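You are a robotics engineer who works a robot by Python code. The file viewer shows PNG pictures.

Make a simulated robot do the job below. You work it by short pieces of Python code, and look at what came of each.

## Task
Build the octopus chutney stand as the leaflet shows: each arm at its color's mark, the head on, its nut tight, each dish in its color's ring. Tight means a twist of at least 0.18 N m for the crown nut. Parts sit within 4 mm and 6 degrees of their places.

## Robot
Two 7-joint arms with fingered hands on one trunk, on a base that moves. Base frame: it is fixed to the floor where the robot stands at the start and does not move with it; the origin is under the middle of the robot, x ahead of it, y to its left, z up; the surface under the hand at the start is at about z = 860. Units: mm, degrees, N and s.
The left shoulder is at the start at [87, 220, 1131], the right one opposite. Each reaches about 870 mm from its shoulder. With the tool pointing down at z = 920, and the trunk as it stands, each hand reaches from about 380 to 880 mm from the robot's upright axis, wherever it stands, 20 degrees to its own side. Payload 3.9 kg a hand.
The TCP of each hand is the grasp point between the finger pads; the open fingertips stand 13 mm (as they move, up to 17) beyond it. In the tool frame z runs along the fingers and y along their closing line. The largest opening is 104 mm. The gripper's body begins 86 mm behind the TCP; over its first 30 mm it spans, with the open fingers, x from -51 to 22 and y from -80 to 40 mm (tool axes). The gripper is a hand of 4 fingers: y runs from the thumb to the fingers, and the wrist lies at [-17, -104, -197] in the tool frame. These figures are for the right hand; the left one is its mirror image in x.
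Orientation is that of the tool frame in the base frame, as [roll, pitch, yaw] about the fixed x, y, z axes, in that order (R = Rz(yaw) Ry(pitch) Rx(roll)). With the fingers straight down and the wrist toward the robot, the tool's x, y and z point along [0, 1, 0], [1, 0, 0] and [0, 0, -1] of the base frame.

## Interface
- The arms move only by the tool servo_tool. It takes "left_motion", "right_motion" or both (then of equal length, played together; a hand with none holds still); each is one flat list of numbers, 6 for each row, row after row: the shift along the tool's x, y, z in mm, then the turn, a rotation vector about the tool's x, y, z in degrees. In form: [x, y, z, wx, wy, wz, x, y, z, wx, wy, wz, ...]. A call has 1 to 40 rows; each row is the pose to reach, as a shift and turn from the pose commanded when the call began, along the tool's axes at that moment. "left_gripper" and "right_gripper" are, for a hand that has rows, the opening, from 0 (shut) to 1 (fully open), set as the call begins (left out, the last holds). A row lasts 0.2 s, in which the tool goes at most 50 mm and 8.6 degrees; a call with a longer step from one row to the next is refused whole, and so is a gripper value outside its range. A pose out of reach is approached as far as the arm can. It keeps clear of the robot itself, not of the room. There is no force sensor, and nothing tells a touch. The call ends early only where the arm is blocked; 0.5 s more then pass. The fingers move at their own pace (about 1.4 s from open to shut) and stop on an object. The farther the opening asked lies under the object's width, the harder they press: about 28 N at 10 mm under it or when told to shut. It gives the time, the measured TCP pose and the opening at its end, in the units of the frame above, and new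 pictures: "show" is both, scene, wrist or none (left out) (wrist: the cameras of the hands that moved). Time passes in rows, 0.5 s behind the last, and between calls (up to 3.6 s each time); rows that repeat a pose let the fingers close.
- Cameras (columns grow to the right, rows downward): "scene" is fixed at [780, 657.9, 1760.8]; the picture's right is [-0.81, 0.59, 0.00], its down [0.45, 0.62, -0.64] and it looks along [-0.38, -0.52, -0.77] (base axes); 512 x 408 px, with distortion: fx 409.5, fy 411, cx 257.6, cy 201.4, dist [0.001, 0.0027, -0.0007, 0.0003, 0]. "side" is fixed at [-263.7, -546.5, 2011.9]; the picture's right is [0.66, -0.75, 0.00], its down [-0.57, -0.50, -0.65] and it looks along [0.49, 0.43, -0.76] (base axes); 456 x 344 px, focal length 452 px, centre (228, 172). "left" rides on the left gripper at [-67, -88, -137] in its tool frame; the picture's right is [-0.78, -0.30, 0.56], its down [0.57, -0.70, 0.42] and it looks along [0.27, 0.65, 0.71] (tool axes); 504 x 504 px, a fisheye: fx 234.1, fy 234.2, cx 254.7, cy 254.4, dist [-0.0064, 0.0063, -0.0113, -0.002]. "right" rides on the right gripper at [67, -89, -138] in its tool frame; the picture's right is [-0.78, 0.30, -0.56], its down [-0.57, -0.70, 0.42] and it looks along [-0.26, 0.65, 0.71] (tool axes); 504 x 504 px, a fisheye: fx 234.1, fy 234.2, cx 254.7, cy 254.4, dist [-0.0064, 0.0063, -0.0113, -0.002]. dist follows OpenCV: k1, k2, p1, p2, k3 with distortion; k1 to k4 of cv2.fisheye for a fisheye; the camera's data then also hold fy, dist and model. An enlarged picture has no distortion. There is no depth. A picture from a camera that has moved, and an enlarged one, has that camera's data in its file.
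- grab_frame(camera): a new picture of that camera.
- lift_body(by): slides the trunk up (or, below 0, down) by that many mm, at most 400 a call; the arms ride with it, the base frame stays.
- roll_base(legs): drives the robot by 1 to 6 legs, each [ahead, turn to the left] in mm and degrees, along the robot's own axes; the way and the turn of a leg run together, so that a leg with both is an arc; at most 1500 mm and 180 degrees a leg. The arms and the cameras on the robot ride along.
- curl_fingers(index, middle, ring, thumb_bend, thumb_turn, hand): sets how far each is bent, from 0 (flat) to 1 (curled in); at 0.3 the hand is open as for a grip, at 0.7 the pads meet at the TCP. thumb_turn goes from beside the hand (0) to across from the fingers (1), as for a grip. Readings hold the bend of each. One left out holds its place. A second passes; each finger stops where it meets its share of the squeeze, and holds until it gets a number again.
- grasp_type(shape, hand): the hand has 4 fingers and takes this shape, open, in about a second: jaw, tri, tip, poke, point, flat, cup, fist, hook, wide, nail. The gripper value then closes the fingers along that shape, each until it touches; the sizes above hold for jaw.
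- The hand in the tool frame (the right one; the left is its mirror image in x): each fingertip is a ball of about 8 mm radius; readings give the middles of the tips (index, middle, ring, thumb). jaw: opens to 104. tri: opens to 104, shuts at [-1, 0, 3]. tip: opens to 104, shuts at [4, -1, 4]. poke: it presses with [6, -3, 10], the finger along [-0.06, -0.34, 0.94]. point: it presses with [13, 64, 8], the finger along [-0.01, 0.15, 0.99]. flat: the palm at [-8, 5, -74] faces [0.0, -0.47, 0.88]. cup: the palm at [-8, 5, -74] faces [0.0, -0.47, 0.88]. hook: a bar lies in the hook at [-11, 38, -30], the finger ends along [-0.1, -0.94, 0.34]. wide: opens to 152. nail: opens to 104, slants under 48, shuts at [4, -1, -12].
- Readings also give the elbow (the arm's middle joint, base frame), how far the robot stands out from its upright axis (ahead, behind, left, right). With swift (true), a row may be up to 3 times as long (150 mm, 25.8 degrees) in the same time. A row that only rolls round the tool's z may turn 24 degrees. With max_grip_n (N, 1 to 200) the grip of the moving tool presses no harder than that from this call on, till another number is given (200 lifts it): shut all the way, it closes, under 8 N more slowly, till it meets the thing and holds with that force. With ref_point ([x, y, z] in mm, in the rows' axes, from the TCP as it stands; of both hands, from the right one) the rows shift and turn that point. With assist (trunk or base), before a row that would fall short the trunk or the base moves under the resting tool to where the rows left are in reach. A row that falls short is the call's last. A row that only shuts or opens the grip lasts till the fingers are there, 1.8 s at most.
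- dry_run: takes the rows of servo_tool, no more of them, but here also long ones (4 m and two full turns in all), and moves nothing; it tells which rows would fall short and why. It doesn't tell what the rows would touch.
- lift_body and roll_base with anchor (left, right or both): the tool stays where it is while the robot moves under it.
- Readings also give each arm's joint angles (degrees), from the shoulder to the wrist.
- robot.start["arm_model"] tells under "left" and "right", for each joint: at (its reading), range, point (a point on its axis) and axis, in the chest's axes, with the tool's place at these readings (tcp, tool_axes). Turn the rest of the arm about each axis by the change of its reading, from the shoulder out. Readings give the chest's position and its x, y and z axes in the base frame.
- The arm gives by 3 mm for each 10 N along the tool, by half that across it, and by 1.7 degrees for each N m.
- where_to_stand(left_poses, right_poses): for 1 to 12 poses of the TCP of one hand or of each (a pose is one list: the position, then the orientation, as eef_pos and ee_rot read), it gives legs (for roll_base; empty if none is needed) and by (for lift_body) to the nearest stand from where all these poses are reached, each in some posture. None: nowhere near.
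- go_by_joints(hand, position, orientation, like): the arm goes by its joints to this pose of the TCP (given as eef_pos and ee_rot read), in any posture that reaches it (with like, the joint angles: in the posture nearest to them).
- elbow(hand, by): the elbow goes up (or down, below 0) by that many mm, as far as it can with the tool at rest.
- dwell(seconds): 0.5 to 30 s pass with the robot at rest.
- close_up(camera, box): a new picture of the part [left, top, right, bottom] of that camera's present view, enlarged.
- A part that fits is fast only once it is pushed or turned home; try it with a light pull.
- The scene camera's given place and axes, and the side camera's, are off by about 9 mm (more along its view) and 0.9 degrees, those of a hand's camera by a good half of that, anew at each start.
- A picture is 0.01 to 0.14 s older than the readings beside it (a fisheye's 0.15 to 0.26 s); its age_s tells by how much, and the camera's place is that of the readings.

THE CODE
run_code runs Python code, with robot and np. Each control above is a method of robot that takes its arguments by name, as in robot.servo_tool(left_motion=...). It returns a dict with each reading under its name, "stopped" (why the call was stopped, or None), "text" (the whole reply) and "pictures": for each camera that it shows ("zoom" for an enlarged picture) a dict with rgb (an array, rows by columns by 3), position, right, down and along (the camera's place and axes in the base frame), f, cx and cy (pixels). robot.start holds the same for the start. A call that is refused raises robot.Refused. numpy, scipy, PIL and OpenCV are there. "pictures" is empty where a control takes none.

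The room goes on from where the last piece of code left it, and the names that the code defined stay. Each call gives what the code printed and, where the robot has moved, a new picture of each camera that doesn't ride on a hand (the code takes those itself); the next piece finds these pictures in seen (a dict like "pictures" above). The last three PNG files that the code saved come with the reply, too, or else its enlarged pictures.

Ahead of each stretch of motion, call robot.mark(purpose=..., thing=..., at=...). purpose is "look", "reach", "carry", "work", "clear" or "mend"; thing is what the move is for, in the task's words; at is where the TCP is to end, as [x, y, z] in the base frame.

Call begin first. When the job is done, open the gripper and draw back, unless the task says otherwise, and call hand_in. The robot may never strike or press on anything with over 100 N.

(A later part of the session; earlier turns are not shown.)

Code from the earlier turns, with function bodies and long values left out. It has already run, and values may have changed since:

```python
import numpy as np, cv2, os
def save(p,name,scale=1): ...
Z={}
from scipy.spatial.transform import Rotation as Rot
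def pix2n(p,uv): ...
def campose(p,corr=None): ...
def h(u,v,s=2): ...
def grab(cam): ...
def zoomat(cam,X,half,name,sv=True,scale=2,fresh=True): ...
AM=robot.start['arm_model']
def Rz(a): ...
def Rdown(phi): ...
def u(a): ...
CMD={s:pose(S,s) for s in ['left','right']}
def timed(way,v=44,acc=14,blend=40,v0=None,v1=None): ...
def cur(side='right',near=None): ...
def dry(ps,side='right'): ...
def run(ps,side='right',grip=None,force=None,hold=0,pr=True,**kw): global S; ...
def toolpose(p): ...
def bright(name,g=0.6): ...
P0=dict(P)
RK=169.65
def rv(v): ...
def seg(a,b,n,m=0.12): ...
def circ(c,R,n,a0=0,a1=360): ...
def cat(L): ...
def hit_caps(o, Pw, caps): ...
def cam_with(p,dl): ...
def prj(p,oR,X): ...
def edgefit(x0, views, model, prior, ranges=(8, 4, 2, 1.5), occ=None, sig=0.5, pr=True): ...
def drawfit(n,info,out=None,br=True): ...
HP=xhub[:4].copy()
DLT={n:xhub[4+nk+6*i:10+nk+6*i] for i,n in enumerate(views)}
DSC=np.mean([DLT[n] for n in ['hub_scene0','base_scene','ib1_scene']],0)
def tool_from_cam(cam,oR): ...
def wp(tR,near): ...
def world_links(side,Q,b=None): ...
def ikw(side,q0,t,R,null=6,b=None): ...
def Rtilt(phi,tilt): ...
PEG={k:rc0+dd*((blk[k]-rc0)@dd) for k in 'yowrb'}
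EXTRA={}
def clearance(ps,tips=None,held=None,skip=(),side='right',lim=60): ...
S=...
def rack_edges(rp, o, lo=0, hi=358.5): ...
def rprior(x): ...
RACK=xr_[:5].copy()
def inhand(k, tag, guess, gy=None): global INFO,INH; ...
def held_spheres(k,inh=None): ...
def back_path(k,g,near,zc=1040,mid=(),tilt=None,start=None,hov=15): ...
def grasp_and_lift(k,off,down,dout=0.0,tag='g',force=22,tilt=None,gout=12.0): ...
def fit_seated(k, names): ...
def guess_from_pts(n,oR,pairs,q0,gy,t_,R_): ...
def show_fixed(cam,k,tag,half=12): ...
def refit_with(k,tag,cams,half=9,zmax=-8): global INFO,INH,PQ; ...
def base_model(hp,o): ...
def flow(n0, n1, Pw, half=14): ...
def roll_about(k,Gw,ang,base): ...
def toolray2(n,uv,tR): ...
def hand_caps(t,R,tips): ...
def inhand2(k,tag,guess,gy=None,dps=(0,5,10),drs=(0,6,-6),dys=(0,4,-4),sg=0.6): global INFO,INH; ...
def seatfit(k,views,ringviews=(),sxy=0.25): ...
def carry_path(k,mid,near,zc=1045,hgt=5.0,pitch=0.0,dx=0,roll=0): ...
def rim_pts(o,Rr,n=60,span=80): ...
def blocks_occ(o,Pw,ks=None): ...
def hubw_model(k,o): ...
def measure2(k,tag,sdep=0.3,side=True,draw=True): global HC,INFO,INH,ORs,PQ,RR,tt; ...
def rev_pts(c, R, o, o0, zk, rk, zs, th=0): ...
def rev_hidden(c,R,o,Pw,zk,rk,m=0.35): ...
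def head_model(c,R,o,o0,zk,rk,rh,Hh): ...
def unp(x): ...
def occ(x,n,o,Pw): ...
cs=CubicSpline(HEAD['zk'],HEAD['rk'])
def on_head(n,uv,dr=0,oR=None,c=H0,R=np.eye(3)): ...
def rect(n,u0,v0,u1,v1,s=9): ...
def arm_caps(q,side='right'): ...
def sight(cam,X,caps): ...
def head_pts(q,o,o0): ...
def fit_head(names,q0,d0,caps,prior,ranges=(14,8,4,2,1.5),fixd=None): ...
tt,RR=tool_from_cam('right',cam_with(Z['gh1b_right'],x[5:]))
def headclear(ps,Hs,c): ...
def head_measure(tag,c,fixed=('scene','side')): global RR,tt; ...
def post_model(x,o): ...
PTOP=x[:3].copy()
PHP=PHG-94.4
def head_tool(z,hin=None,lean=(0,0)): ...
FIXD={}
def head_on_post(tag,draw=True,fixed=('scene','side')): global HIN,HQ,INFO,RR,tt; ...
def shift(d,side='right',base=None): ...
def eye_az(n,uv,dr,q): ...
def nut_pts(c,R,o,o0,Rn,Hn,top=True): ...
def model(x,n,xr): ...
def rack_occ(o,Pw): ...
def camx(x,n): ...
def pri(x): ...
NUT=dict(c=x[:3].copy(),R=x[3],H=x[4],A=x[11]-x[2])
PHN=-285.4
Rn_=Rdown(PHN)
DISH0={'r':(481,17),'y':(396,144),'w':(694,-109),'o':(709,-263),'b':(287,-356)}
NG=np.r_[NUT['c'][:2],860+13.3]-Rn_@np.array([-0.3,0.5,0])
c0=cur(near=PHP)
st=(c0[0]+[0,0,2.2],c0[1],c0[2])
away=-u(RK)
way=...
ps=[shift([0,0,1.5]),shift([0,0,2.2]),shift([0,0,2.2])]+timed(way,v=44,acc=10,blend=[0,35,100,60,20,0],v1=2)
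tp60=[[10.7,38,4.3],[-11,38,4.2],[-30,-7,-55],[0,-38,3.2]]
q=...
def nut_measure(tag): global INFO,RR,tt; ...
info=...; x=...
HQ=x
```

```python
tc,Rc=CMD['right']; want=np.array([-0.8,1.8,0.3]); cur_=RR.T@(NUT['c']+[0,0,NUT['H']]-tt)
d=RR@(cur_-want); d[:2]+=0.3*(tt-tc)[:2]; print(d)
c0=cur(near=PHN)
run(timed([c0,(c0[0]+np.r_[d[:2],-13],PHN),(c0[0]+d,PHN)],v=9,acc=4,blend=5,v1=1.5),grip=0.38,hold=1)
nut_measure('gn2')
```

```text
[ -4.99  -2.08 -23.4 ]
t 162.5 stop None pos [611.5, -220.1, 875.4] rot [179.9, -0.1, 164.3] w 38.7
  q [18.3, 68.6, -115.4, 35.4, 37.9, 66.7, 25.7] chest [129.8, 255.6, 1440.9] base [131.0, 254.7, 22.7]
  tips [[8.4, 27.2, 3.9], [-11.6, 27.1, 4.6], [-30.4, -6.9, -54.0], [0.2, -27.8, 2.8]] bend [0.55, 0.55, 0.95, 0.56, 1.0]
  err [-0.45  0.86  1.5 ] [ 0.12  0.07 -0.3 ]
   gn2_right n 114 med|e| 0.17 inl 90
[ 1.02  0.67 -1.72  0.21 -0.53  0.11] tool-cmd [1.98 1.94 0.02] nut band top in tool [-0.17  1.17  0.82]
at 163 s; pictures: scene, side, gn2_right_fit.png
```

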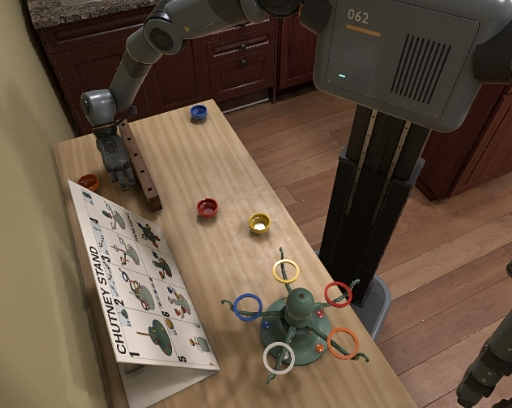

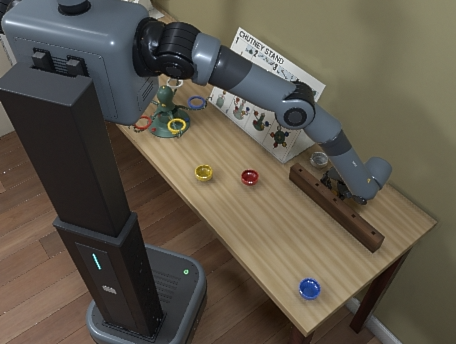

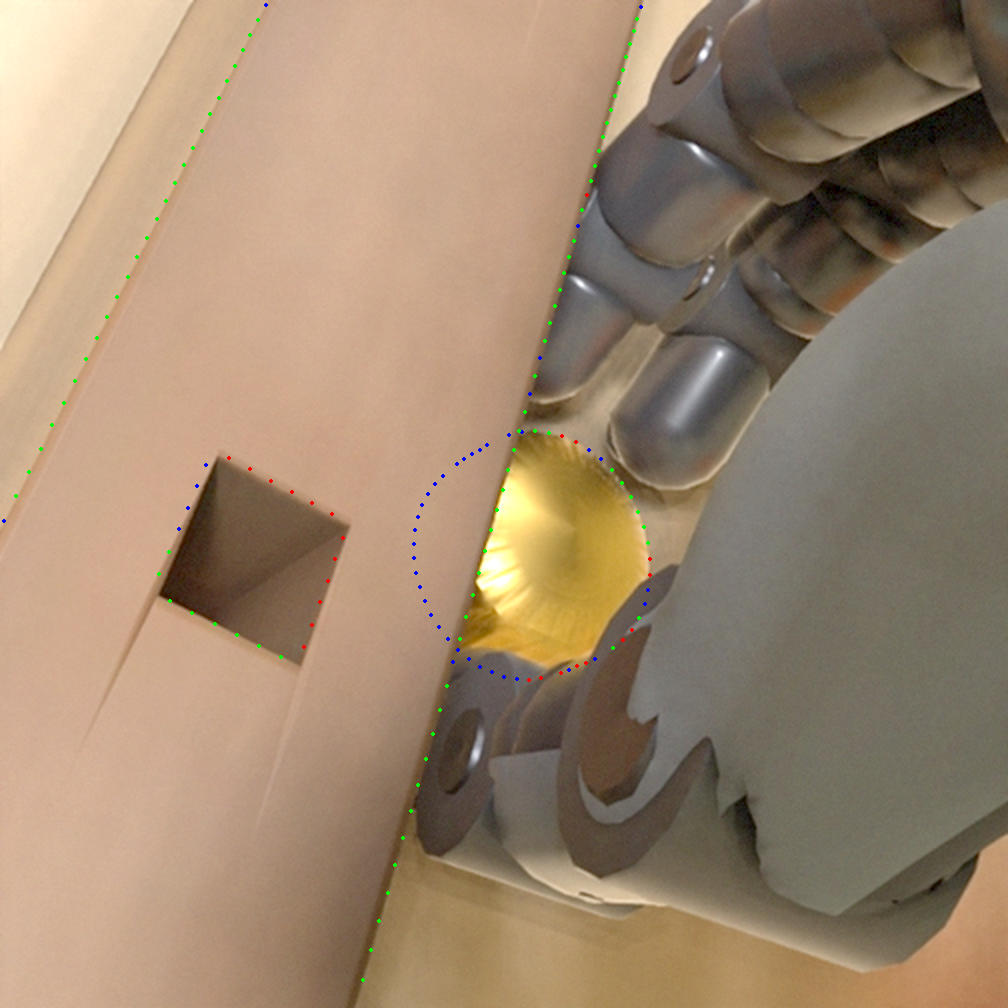

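```python
run([shift([0,0,-0.8])],pr=False)
run([CMD['right']],grip=0,force=12)
zoomat('right',NUT['c']+[0,0,10],36,'gn3_right',sv=False); save(Z[bright('gn3_right')],'gn3_right.png',2)
tp=np.array(S['right_fingertips'])
if tp[0,1]-tp[3,1]>28:
    robot.mark(purpose='carry',thing='crown nut',at=[float(PTOP[0]),float(PTOP[1]),1046.0])
    c0=cur(near=PHN); run(timed([c0,(c0[0]+[0,0,32]-2*u(RK),PHN)],v=10,acc=4,v1=5))
    zoomat('right',CMD['right'][0]+[0,0,-4],32,'gn4_right',sv=False); save(Z[bright('gn4_right')],'gn4_right.png',2)
    zoomat('scene',CMD['right'][0]+[0,0,-4],14,'gn4_scene',sv=False); save(Z[bright('gn4_scene')],'gn4_scene.png',2)
```

```text
t 164.3 stop None pos [612.3, -221.4, 873.6] rot [179.9, 0.0, 164.3] w 18.2
  q [18.1, 68.1, -115.5, 34.7, 38.1, 66.9, 25.8] chest [129.8, 255.7, 1440.9] base [131.0, 254.7, 22.7]
  tips [[7.8, 17.6, 4.5], [-10.4, 16.3, 4.6], [-30.4, -6.9, -54.0], [0.5, -21.1, 3.8]] bend [0.63, 0.64, 0.95, 0.62, 1.0]
  err [ 0.35 -0.44  0.5 ] [ 0.1  -0.03 -0.3 ]
t 165.8 stop None pos [616.2, -220.7, 905.7] rot [179.9, 0.0, 164.4] w 18.5
  q [21.7, 77.5, -113.9, 47.7, 33.8, 63.1, 24.8] chest [129.8, 255.5, 1440.9] base [131.0, 254.7, 22.7]
  tips [[9.1, 16.9, 3.6], [-12.1, 15.8, 3.1], [-30.3, -3.4, -64.1], [0.5, -18.2, 2.5]] bend [0.64, 0.64, 1.0, 0.63, 1.0]
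  err [2.29 0.62 0.6 ] [ 0.1  -0.03 -0.2 ]
at 166 s; pictures: scene, side, gn3_right.png, gn4_right.png, gn4_scene.png
```

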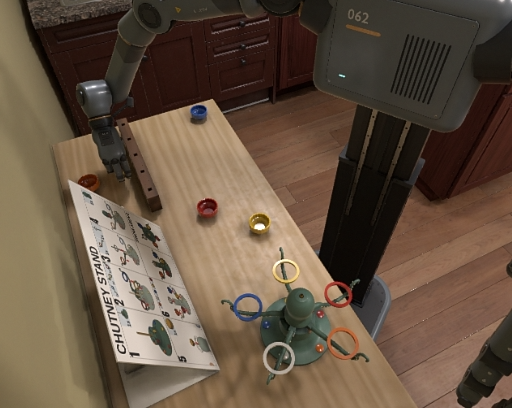

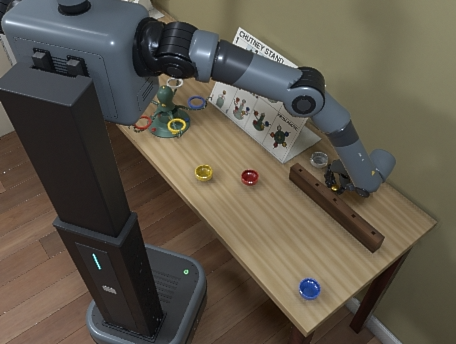

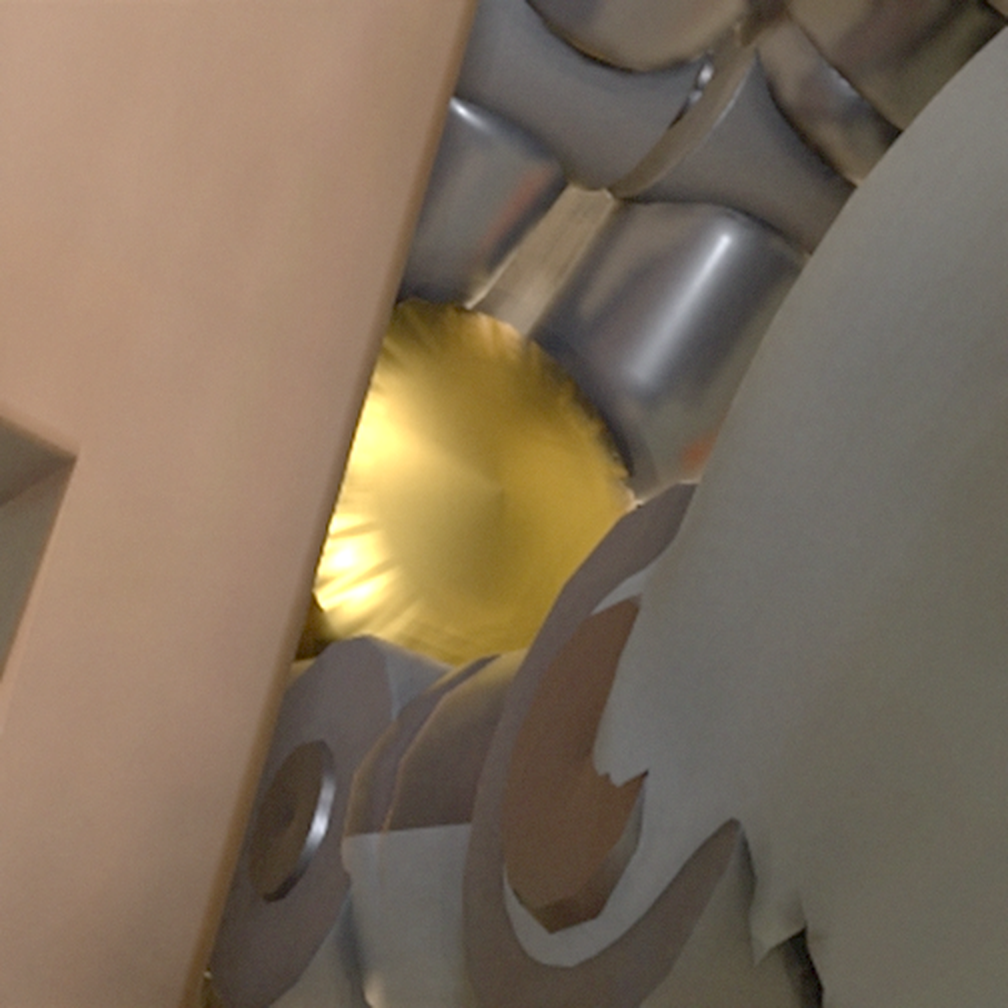

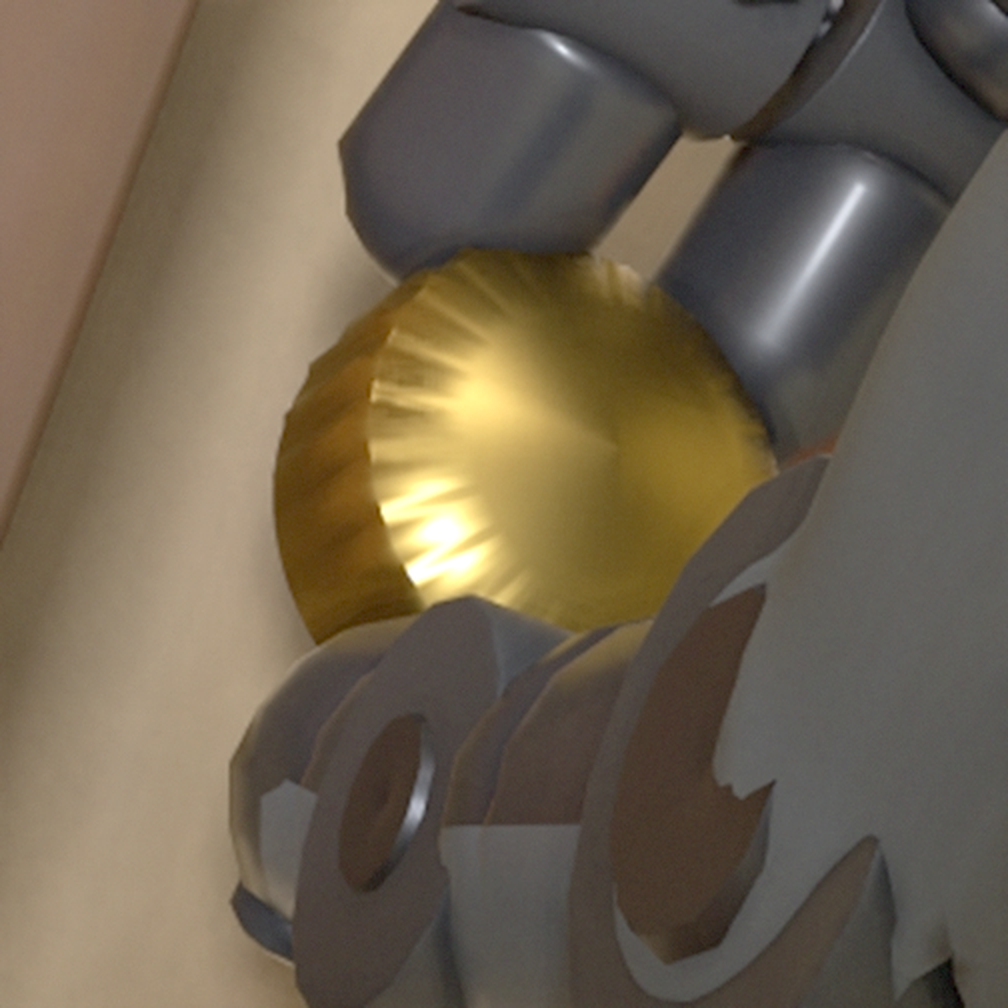

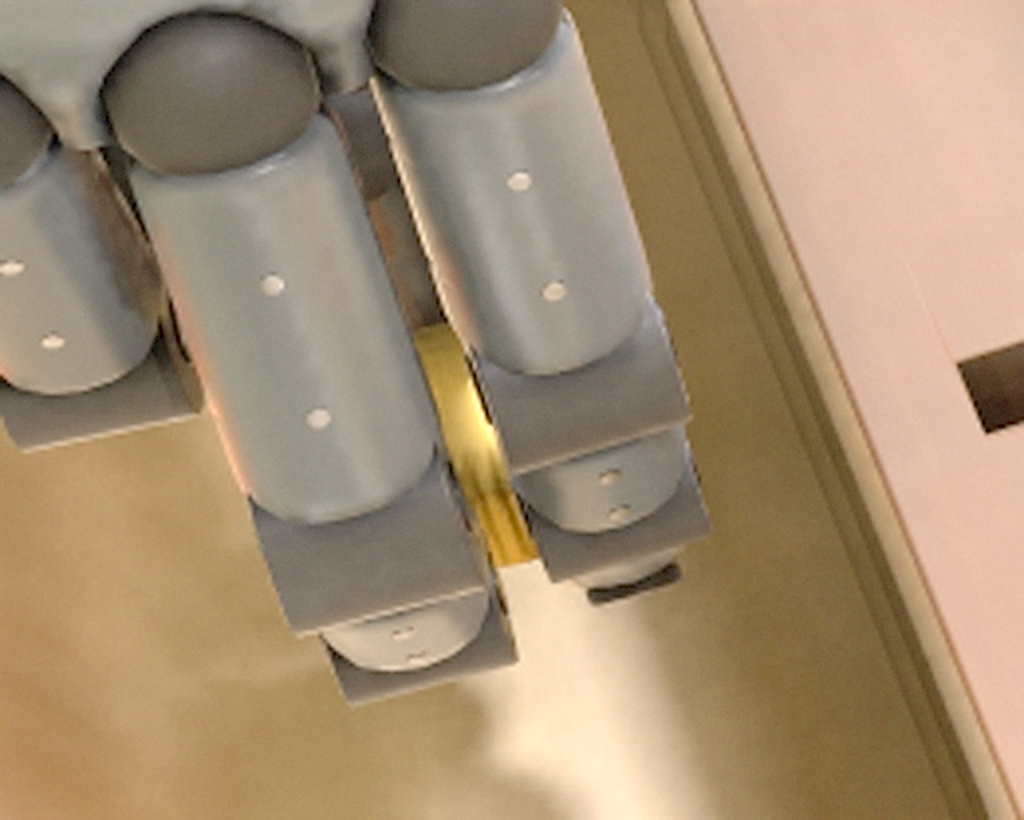

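```python
def nut_pts2(c,R,o0,D):
    ol=R.T@(o0-c); az=np.degrees(np.arctan2(ol[1],ol[0])); Dh=np.hypot(*ol[:2]); a=np.degrees(np.arccos(min(0.99,D['R']/Dh)))
    L=[circ([0,0,0],D['Rb'],30,az-a+8,az+a-3),circ([0,0,D['H']],D['R'],36,az+a+6,az+360-a-1),circ([0,0,D['H']],D['R'],30,az-a+12,az+a-7)]
    for s in (1,-1): P_=D['R']*u(az+s*a); L.append(seg(P_+[0,0,1],P_+[0,0,D['H']-1],5,0.05))
    P_,T_=cat(L); return P_@R.T+c,T_@R.T
OR1={'gn1_right':cam_with(Z['gn1_right'],np.array([0.12,0.89,-0.29,0.16,-0.29,0.08])),'nut_scene1':campose(Z['nut_scene1']),'nut_side1':campose(Z['nut_side1'])}
def cam1(x,n): o,R=OR1[n]; return (o+x[6:9],R) if n=='gn1_right' else (o,R)
x,sd,info=edgefit([*NUT['c'],13.0,13.0,9.3,0,0,0],list(OR1),lambda x,n,xr:(cam1(x,n),)+nut_pts2(x[:3],np.eye(3),OR1[n][0],dict(R=x[3],Rb=x[4],H=x[5])),lambda x:np.r_[(x[3]-x[4])/0.1,x[6:]/0.5],(6,4,2,1.5),lambda x,n,o,Pw:rack_occ(o,Pw),sig=0.8)
print(x.round(2),sd.round(2)); ND=dict(R=x[3],Rb=x[4],H=x[5]); NUTC=x[:3].copy(); drawfit('gn1_right',info); drawfit('nut_scene1',info)
o,R=cam1(x,'gn1_right'); d1=R@pix2n(Z['gn1_right'],h(605,511))[0]; s=((NUTC-o)[:2]@d1[:2])/(d1[:2]@d1[:2]); print('apex',o+s*d1-NUTC)
o,R=OR1['nut_scene1']; d1=R@pix2n(Z['nut_scene1'],h(490,347))[0]; s=((NUTC-o)[:2]@d1[:2])/(d1[:2]@d1[:2]); print('apex',o+s*d1-NUTC)
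zoomat('side',CMD['right'][0]+[0,0,-4],10,'gn4_side',sv=False); save(Z[bright('gn4_side')],'gn4_side.png',2)
```

```text
gn1_right n 86 med|e| 0.20 inl 80
   nut_scene1 n 90 med|e| 0.33 inl 67
   nut_side1 n 22 med|e| 0.85 inl 10
[ 614.48 -218.06  863.53   12.57   12.67   10.11   -0.12   -0.19    0.21] [0.03 0.06 0.12 0.02 0.07 0.12 0.16 0.15 0.3 ]
apex [-0.36  0.43 14.22]
apex [-0.25  0.05 13.65]
at 166 s; pictures: gn1_right_fit.png, nut_scene1_fit.png, gn4_side.png
```

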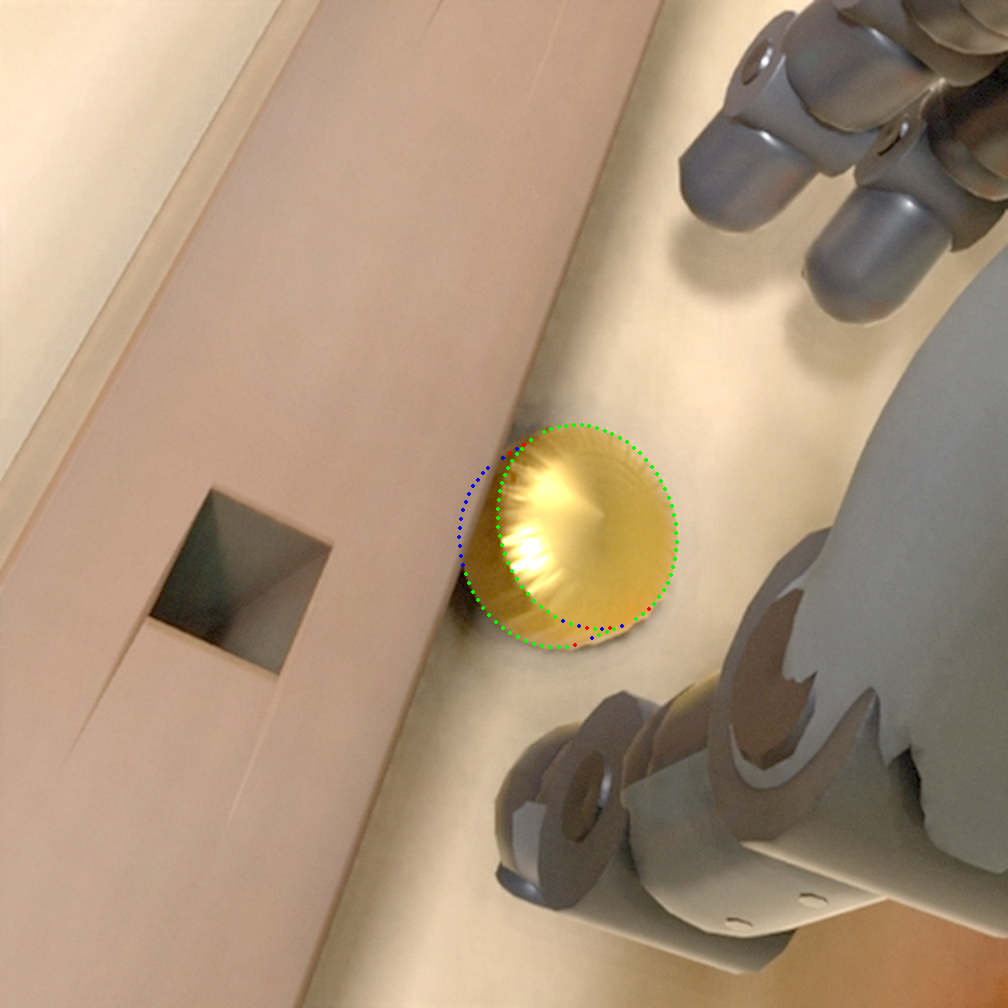

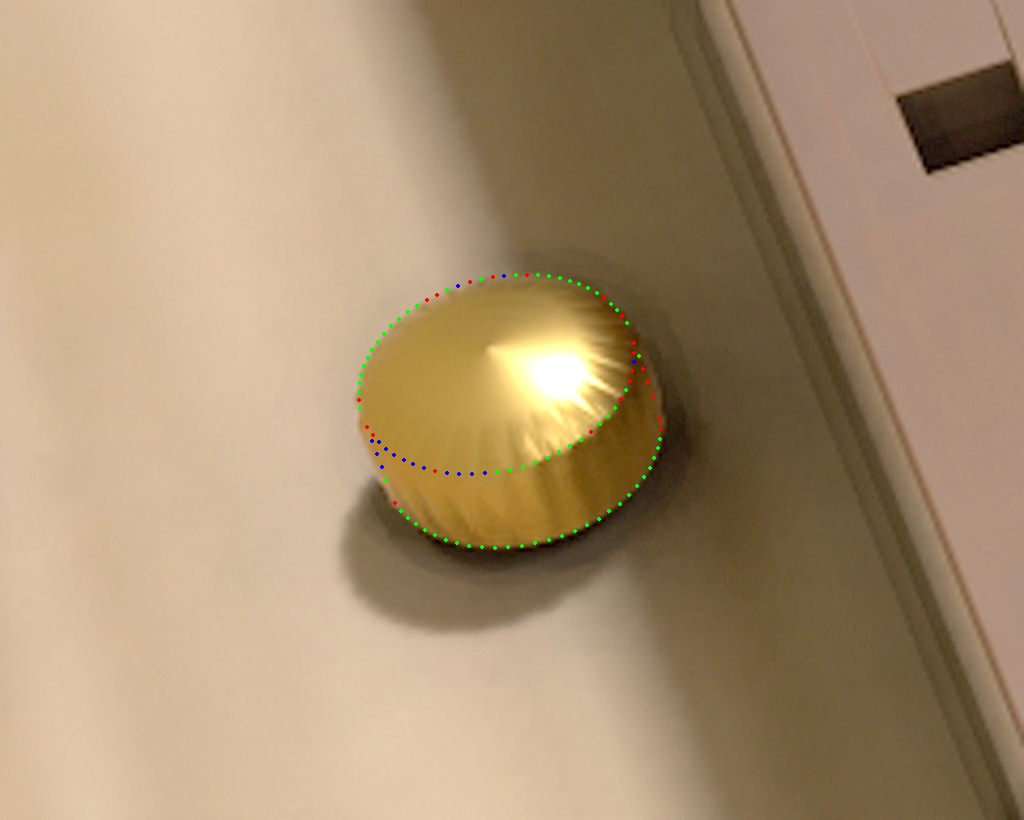

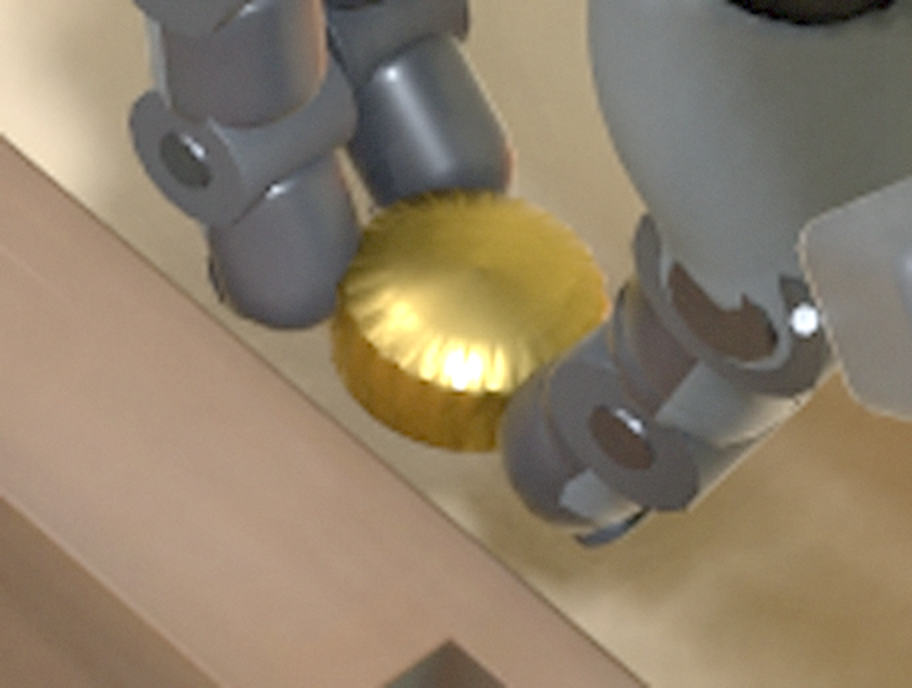

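```python
ND['A']=13.9
def thumb_occ(o,Pw,t_,R_,tips):
    tp=np.array(tips); c=[(tp[3]+[0,0.5,0],tp[3]+[0,-12,-14],9.5),(tp[3]+[-3,-10,-12],tp[3]+[6,-10,-12],10.5),(tp[3]+[0,-12,-14],np.array([-2,-34+0.45*(tp[3][1]+11),-40]),13),(np.array([-2,-34+0.45*(tp[3][1]+11),-40]),np.array([-5,-25,-90.]),16)]
    return hit_caps(R_.T@(o-t_),(Pw-t_)@R_,c)
def nut_inhand(tag,guess,apex=None,extra=None,pr=True,sz=1.0):
    # nut pose in the tool frame from the hand camera; guess=(bottom middle, lean about tool x,y)
    global NIN,INFO
    n=tag+'_right'; oR=campose(Z[n]); t_,R_=toolpose(Z[n]); F=np.diag([1.,-1,-1])
    def pose(x): return t_+R_@x[:3],R_@rv([x[3],x[4],0])@F
    def model(x,n,xr):
        c,R=pose(x); c0,R0=pose(xr); P_,T_=nut_pts2(np.zeros(3),np.eye(3),R0.T@(oR[0]-c0),ND); return oR,P_@R.T+c,T_@R.T
    def pri(x):
        c,R=pose(x); r=list((x[:3]-guess[:3])/[2,2,sz])+list((x[3:]-guess[3:])/8)
        if apex is not None: r+=list((prj(Z[n],oR,np.array([c+R@[0,0,ND['A']]]))[0]-h(*apex))/2.5)
        return np.array(r)
    x,sd,INFO=edgefit(guess,[n],model,pri,(16,10,6,3,2),lambda x,n,o,Pw:thumb_occ(o,Pw,t_,R_,S['right_fingertips']),sig=1.0,pr=pr)
    NIN=x; print('  nut in hand',x.round(2),'sd',sd.round(2),'band mid',(x[:3]+rv([x[3],x[4],0])@[0,0,-5]).round(2)); drawfit(n,INFO); return x
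x=nut_inhand('gn4',np.array([-0.8,2.0,10.3,0,0]),apex=(610,447))
n='gn4_side'; t_,R_=CMD['right'][0]+[2,1.5,0],CMD['right'][1]; c=t_+R_@x[:3]; oS=campose(Z[n]); caps=hand_caps(t_,R_,S['right_fingertips'])
def model(y,n,yr): R=rv([y[3],y[4],0]); P_,T_=nut_pts2(np.zeros(3),np.eye(3),oS[0]-yr[:3],ND); return oS,P_@R.T+y[:3],T_@R.T
y,sd,info=edgefit(np.r_[c,0,0],[n],model,lambda y:np.r_[(y[:3]-c)/2,y[3:]/10,(prj(Z[n],oS,np.array([y[:3]+rv([y[3],y[4],0])@[0,0,13.9]]))[0]-h(487,272))/2.5],(14,8,4,2),lambda y,n,o,Pw:hit_caps(o,Pw,caps),sig=1.0)
print('side: axis in tool',(R_.T@rv([y[3],y[4],0])[:,2]).round(3),'hand:',(rv([x[3],x[4],0])@[0,0,-1]).round(3),sd.round(2)); drawfit(n,info)
```

```text
gn4_right n 56 med|e| 0.32 inl 39
  nut in hand [-2.13  2.34 10.66  0.02 -2.52] sd [0.14 0.27 0.35 0.37 0.29] band mid [-1.91  2.34  5.66]
   gn4_side n 77 med|e| 0.43 inl 55
side: axis in tool [ 0.05  0.01 -1.  ] hand: [ 0.04  0.   -1.  ] [1.1  0.44 1.38 0.53 0.34]
at 166 s; pictures: gn4_right_fit.png, gn4_side_fit.png
```

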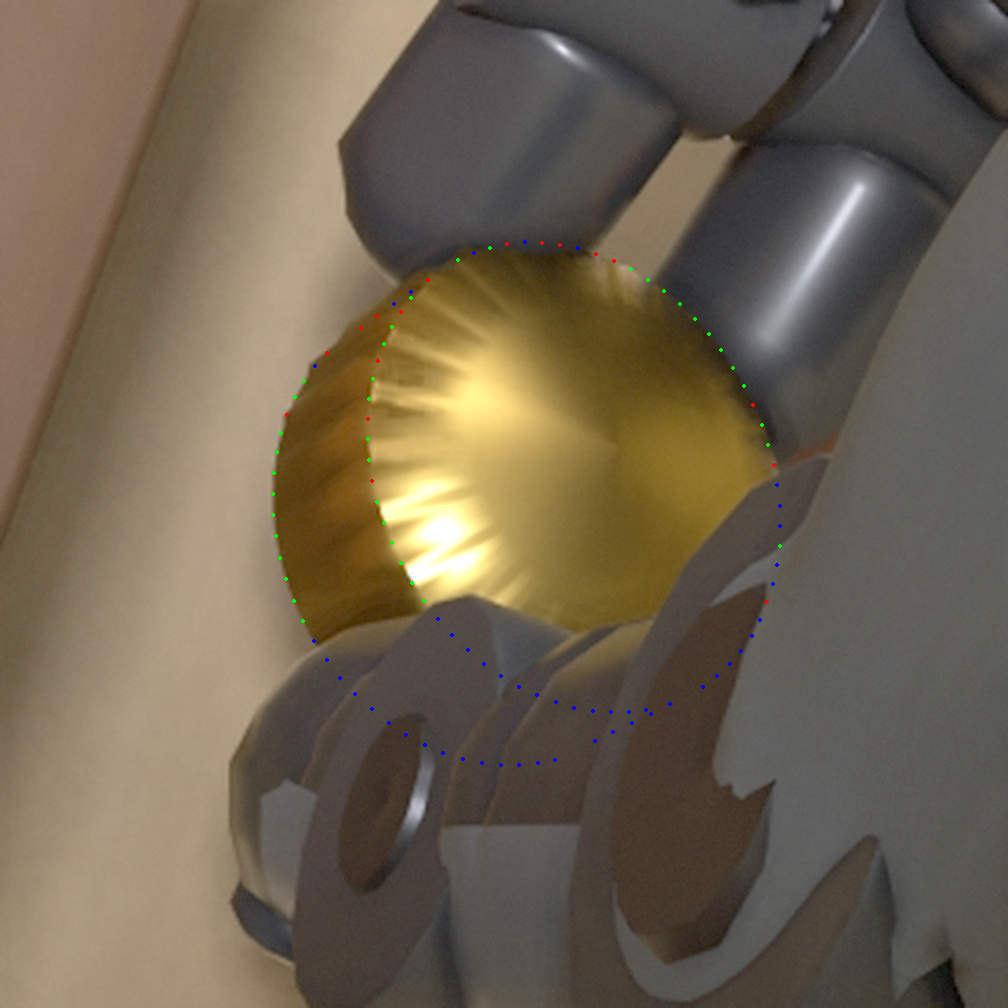

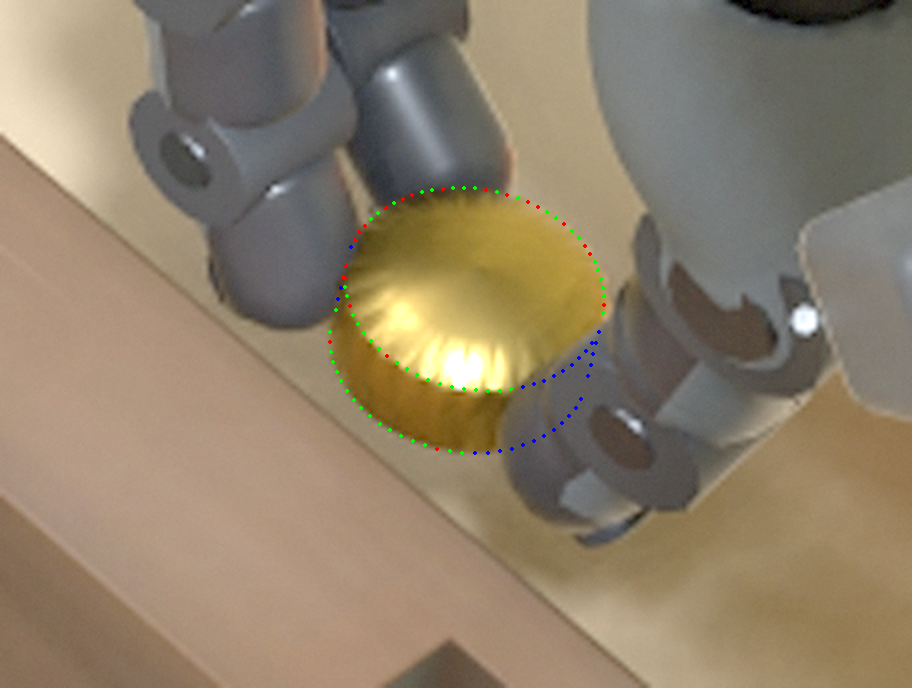

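```python
tP=np.r_[PTOP[:2],1043]
q0=np.array([70.5,43.9,-98.6,88.5,-53.9,47.0,90.0])
print(np.array(AM['right']['range']).round(0).tolist())
for seq in (range(-215,50,20),range(-235,-440,-20)):
    q=q0.copy()
    for ph in seq:
        for sub in (0,):
            q,e,m=ikw('right',q,tP,Rdown(ph),null=3)
        T,R,PP=world_links('right',q); caps=arm_caps(q); X=PTOP+[0,0,3]
        print(ph,q.round(0),round(e,1),round(m),'elbow',PP[0][3].round(0),'side',sight('side',X,caps),'scene',sight('scene',X,caps),'left',sight('left',X,caps))
```

```text
[[-66.0, 170.0], [-23.0, 147.0], [-147.0, 147.0], [2.0, 144.0], [-164.0, 164.0], [-115.0, 115.0], [-172.0, 172.0]]
-215 [ 66.  44. -93.  88. -60.  50.  93.] 0.0 54 elbow [ 575.   60. 1375.] side 12 scene 2 left -2
-195 [ 65.  37. -89.  80. -62.  66.  78.] 0.0 49 elbow [ 572.   91. 1360.] side 12 scene -4 left -9
-175 [ 68.  31. -90.  72. -63.  77.  63.] 0.0 38 elbow [ 569.  128. 1362.] side 12 scene -11 left -17
-155 [ 73.  24. -95.  67. -64.  85.  48.] 0.0 30 elbow [ 565.  165. 1374.] side 13 scene -40 left -24
-135 [  78.   19. -101.   65.  -65.   90.   33.] 0.0 25 elbow [ 558.  198. 1390.] side 13 scene -33 left -31
-115 [  83.   15. -105.   65.  -69.   92.   20.] 0.0 23 elbow [ 550.  224. 1407.] side 13 scene -1 left -40
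-95 [  88.   12. -109.   69.  -74.   92.    7.] 0.0 23 elbow [ 542.  242. 1424.] side 13 scene 13 left -48
-75 [  92.   11. -111.   75.  -81.   90.   -4.] 0.0 25 elbow [ 537.  253. 1441.] side 13 scene 20 left -19
-55 [  95.   11. -112.   82.  -90.   87.  -13.] 0.0 28 elbow [ 535.  257. 1458.] side 13 scene 25 left -11
-35 [  98.   12. -113.   90. -100.   83.  -22.] 0.0 32 elbow [ 536.  255. 1474.] side 13 scene 30 left -4
-15 [ 100.   14. -114.   99. -111.   77.  -31.] 0.0 33 elbow [ 540.  248. 1489.] side 13 scene 33 left 2
5 [ 102.   18. -116.  107. -123.   71.  -40.] 0.0 31 elbow [ 547.  233. 1502.] side 13 scene 34 left 7
25 [ 101.   24. -117.  113. -136.   63.  -51.] 0.0 28 elbow [ 560.  206. 1508.] side 13 scene 33 left 10
45 [  94.   35. -113.  117. -147.   54.  -72.] 0.0 17 elbow [ 581.  145. 1489.] side 13 scene 31 left 11
-235 [ 68.  49. -97.  96. -63.  34. 113.] 0.0 48 elbow [ 577.   39. 1394.] side 12 scene 9 left 3
-255 [  80.   50. -112.  103.  -71.   14.  143.] 0.0 29 elbow [ 585.   54. 1445.] side 13 scene 16 left 7
-275 [  92.   45. -132.  117.  -12.  -20.  107.] 0.0 15 elbow [ 586.   87. 1487.] side 13 scene 23 left 10
-295 [  69.   51. -111.  125.    8.  -46.   87.] 0.0 19 elbow [ 576.   28. 1399.] side 12 scene 28 left 12
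-315 [ 50.  47. -95. 126.   7. -68.  88.] 0.0 18 elbow [ 544.   13. 1318.] side 8 scene 31 left 11
-335 [ 38.  38. -86. 122.   2. -87.  95.] 0.0 22 elbow [ 506.   27. 1257.] side 2 scene 33 left 10
-355 [  28.   26.  -77.  116.   -5. -102.  100.] 0.0 13 elbow [ 453.   54. 1205.] side -7 scene 34 left 7
-375 [  11.    7.  -63.  104.  -25. -110.   95.] 0.0 5 elbow [ 346.   99. 1158.] side -46 scene 33 left 2
-395 [  -2.  -14.  -50.   91.  -49. -108.   96.] 0.0 7 elbow [ 252.  167. 1166.] side -55 scene 30 left -4
-415 [   0.  -23.  -43.   83.  -51. -115.  111.] 0.5 0 elbow [ 250.  207. 1183.] side -58 scene 25 left -11
-435 [   5.  -23.  -35.   76.  -49. -115.  127.] 83.4 0 elbow [ 272.  214. 1185.] side -58 scene -2 left -32
at 166 s; pictures: none, as the robot has not moved
```

```python
PAX=np.array([498.78,420.76])
def nut_tool(zb,phi,nin=None,dxy=(0,0)):
    nin=NIN if nin is None else nin; R=Rdown(phi)@rv([nin[3],nin[4],0]).T
    return np.r_[PAX+np.array(dxy),zb]-R@nin[:3],R
OFF=[np.array([-0.8,0,1.0])]
PH0=-20.0; tg,Rg=nut_tool(PTOP[2]+7.5,PH0); w=wp((tg-OFF[0],Rg),PH0); print(w)
c0=cur(near=PHN)
way=[c0,(c0[0]+[3,0,85],PHN+4),(np.array([545,60,1075.]),-195),(np.array([503,370,1095.]),-75,w[2]),(w[0]+[0,0,26],PH0-4,w[2]),w]
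ps=timed(way,v=45,acc=10,blend=[0,40,100,60,15,0],v0=6,v1=1.5)
clearance(ps); clearance(ps[4:-4]); print(len(ps))
strokes=[(w[0],Rtilt(p_,w[2])) for p_ in np.arange(PH0,-241,-20)]
r=dry(ps); r=dry(ps[::2]+strokes)
```

```text
(array([ 497.95,  423.12, 1052.19]), np.float64(-20.00044705253126), array([-0.02,  2.52, -0.  ]))
{'post': (12.3, 37, array([-12.,  16.,   3.])), 'head': (14.6, 37, array([-12.,  16.,   3.])), 'rack': (14.1, 0, array([10., 31., -7.]))}
{'post': (36.5, 29, array([  0., -18.,   2.])), 'head': (42.1, 29, array([  0., -18.,   2.]))}
38
38 right hand would fall short: row 26, 27, 28, 29, 30, 31, 32, 33 (row 26: joint 3, 4 at its end (1 is at the shoulder); short by 7.0 mm and 127.0 degrees; another posture of the arm reaches the last pose; with assist the robot looks for a place from which the rows are in reach)
right fingertips at the last pose, as now bent (base frame): [[516.0, 426.0, 1049.0], [509.0, 408.0, 1049.0], [483.0, 394.0, 1115.0], [481.0, 430.0, 1050.0]]
31 right hand would fall short: row 14, 15, 16, 17, 22, 23, 24, 25 (row 14: joint 6, 7 at its end (1 is at the shoulder); short by 7.0 mm and 51.0 degrees; another posture of the arm reaches the last pose; with assist the robot looks for a place from which the rows are in reach)
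right fingertips at the last pose, as now bent (base frame): [[483.0, 433.0, 1049.0], [499.0, 443.0, 1049.0], [528.0, 436.0, 1115.0], [507.0, 408.0, 1050.0]]
at 166 s; pictures: scene, side
```

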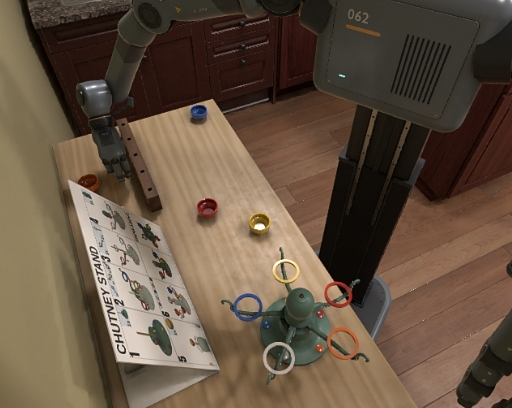

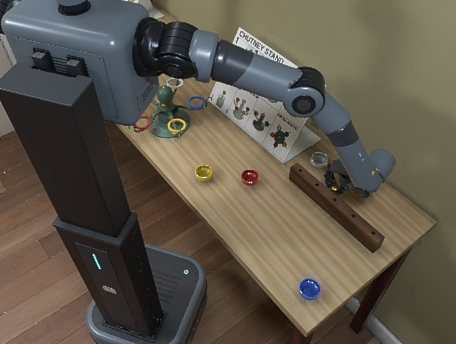

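```python
def torows(ps,cmd):
    t0,R0=cmd; rows=[]; prev=np.zeros(3)
    for t,R in ps:
        w_=np.degrees(Rot.from_matrix(R0.T@R).as_rotvec()); a=np.linalg.norm(w_)
        if a>1e-6:
            w_=min([w_/a*(a+360*k_) for k_ in (-2,-1,0,1)],key=lambda v:np.linalg.norm(v-prev))
        prev=w_; rows+=list(R0.T@(t-t0))+list(w_)
    return [float(x) for x in rows]
r=dry(ps); r=dry(ps[::2]+strokes)
print(np.array(torows(ps,CMD['right'])).reshape(-1,6)[::3].round(1))
```

```text
38 every row is in reach
right fingertips at the last pose, as now bent (base frame): [[516.0, 426.0, 1049.0], [509.0, 408.0, 1049.0], [483.0, 394.0, 1115.0], [481.0, 430.0, 1050.0]]
31 every row is in reach
right fingertips at the last pose, as now bent (base frame): [[483.0, 433.0, 1049.0], [499.0, 443.0, 1049.0], [528.0, 436.0, 1115.0], [507.0, 408.0, 1050.0]]
[[  -0.4    0.1  -10.7    0.     0.    -0.5]
 [   6.5   17.1  -89.8    0.     0.    -9.6]
 [  46.6   87.4 -114.2    0.     0.   -33.7]
 [  86.8  157.8 -137.9    0.     0.   -57.8]
 [ 126.2  227.6 -160.5    0.     0.   -81.9]
 [ 157.1  290.4 -172.4    0.3    0.2 -106.1]
 [ 181.9  348.3 -176.5    0.9    0.4 -130.2]
 [ 206.6  406.1 -180.5    1.8    0.4 -154.3]
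 [ 231.2  464.  -184.6    2.9    0.1 -178.4]
 [ 255.8  521.5 -188.5    4.2   -0.8 -202.5]
 [ 270.   556.5 -184.5    5.    -2.1 -226.6]
 [ 278.9  580.  -176.6    5.6   -3.9 -250.5]
 [ 282.9  590.5 -153.4    5.9   -5.2 -264.3]]
at 166 s; pictures: scene, side
```

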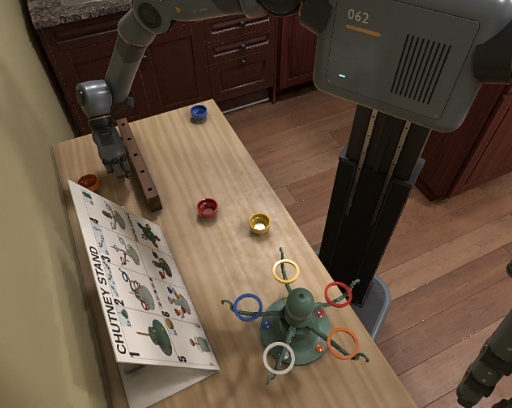

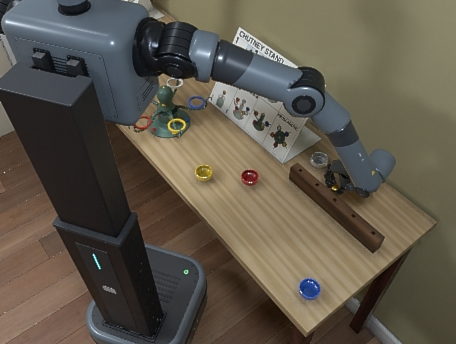

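```python
run(ps,hold=2)
c=CMD['right'][0]+[0,0,-8]
zoomat('right',c,60,'in1_right',sv=False); save(Z[bright('in1_right')],'in1_right.png',2)
zoomat('scene',c,16,'in1_scene',sv=False); save(Z[bright('in1_scene')],'in1_scene.png',2)
zoomat('side',c,11,'in1_side',sv=False); save(Z[bright('in1_side')],'in1_side.png',2)
```

```text
t 174.0 stop None pos [498.3, 422.4, 1051.1] rot [179.7, -2.5, 69.9] w 17.9
  q [96.7, 17.3, -109.6, 100.1, -113.1, 83.3, -27.4] chest [130.5, 257.2, 1435.0] base [131.0, 254.7, 22.7]
  tips [[8.2, 15.5, 4.5], [-12.1, 15.8, 3.1], [-30.3, -3.4, -64.1], [0.5, -18.2, 2.5]] bend [0.65, 0.64, 1.0, 0.63, 1.0]
  err [ 0.35 -0.72 -1.09] [-0.12 -0.25 -0.11]
at 174 s; pictures: scene, side, in1_right.png, in1_scene.png, in1_side.png
```

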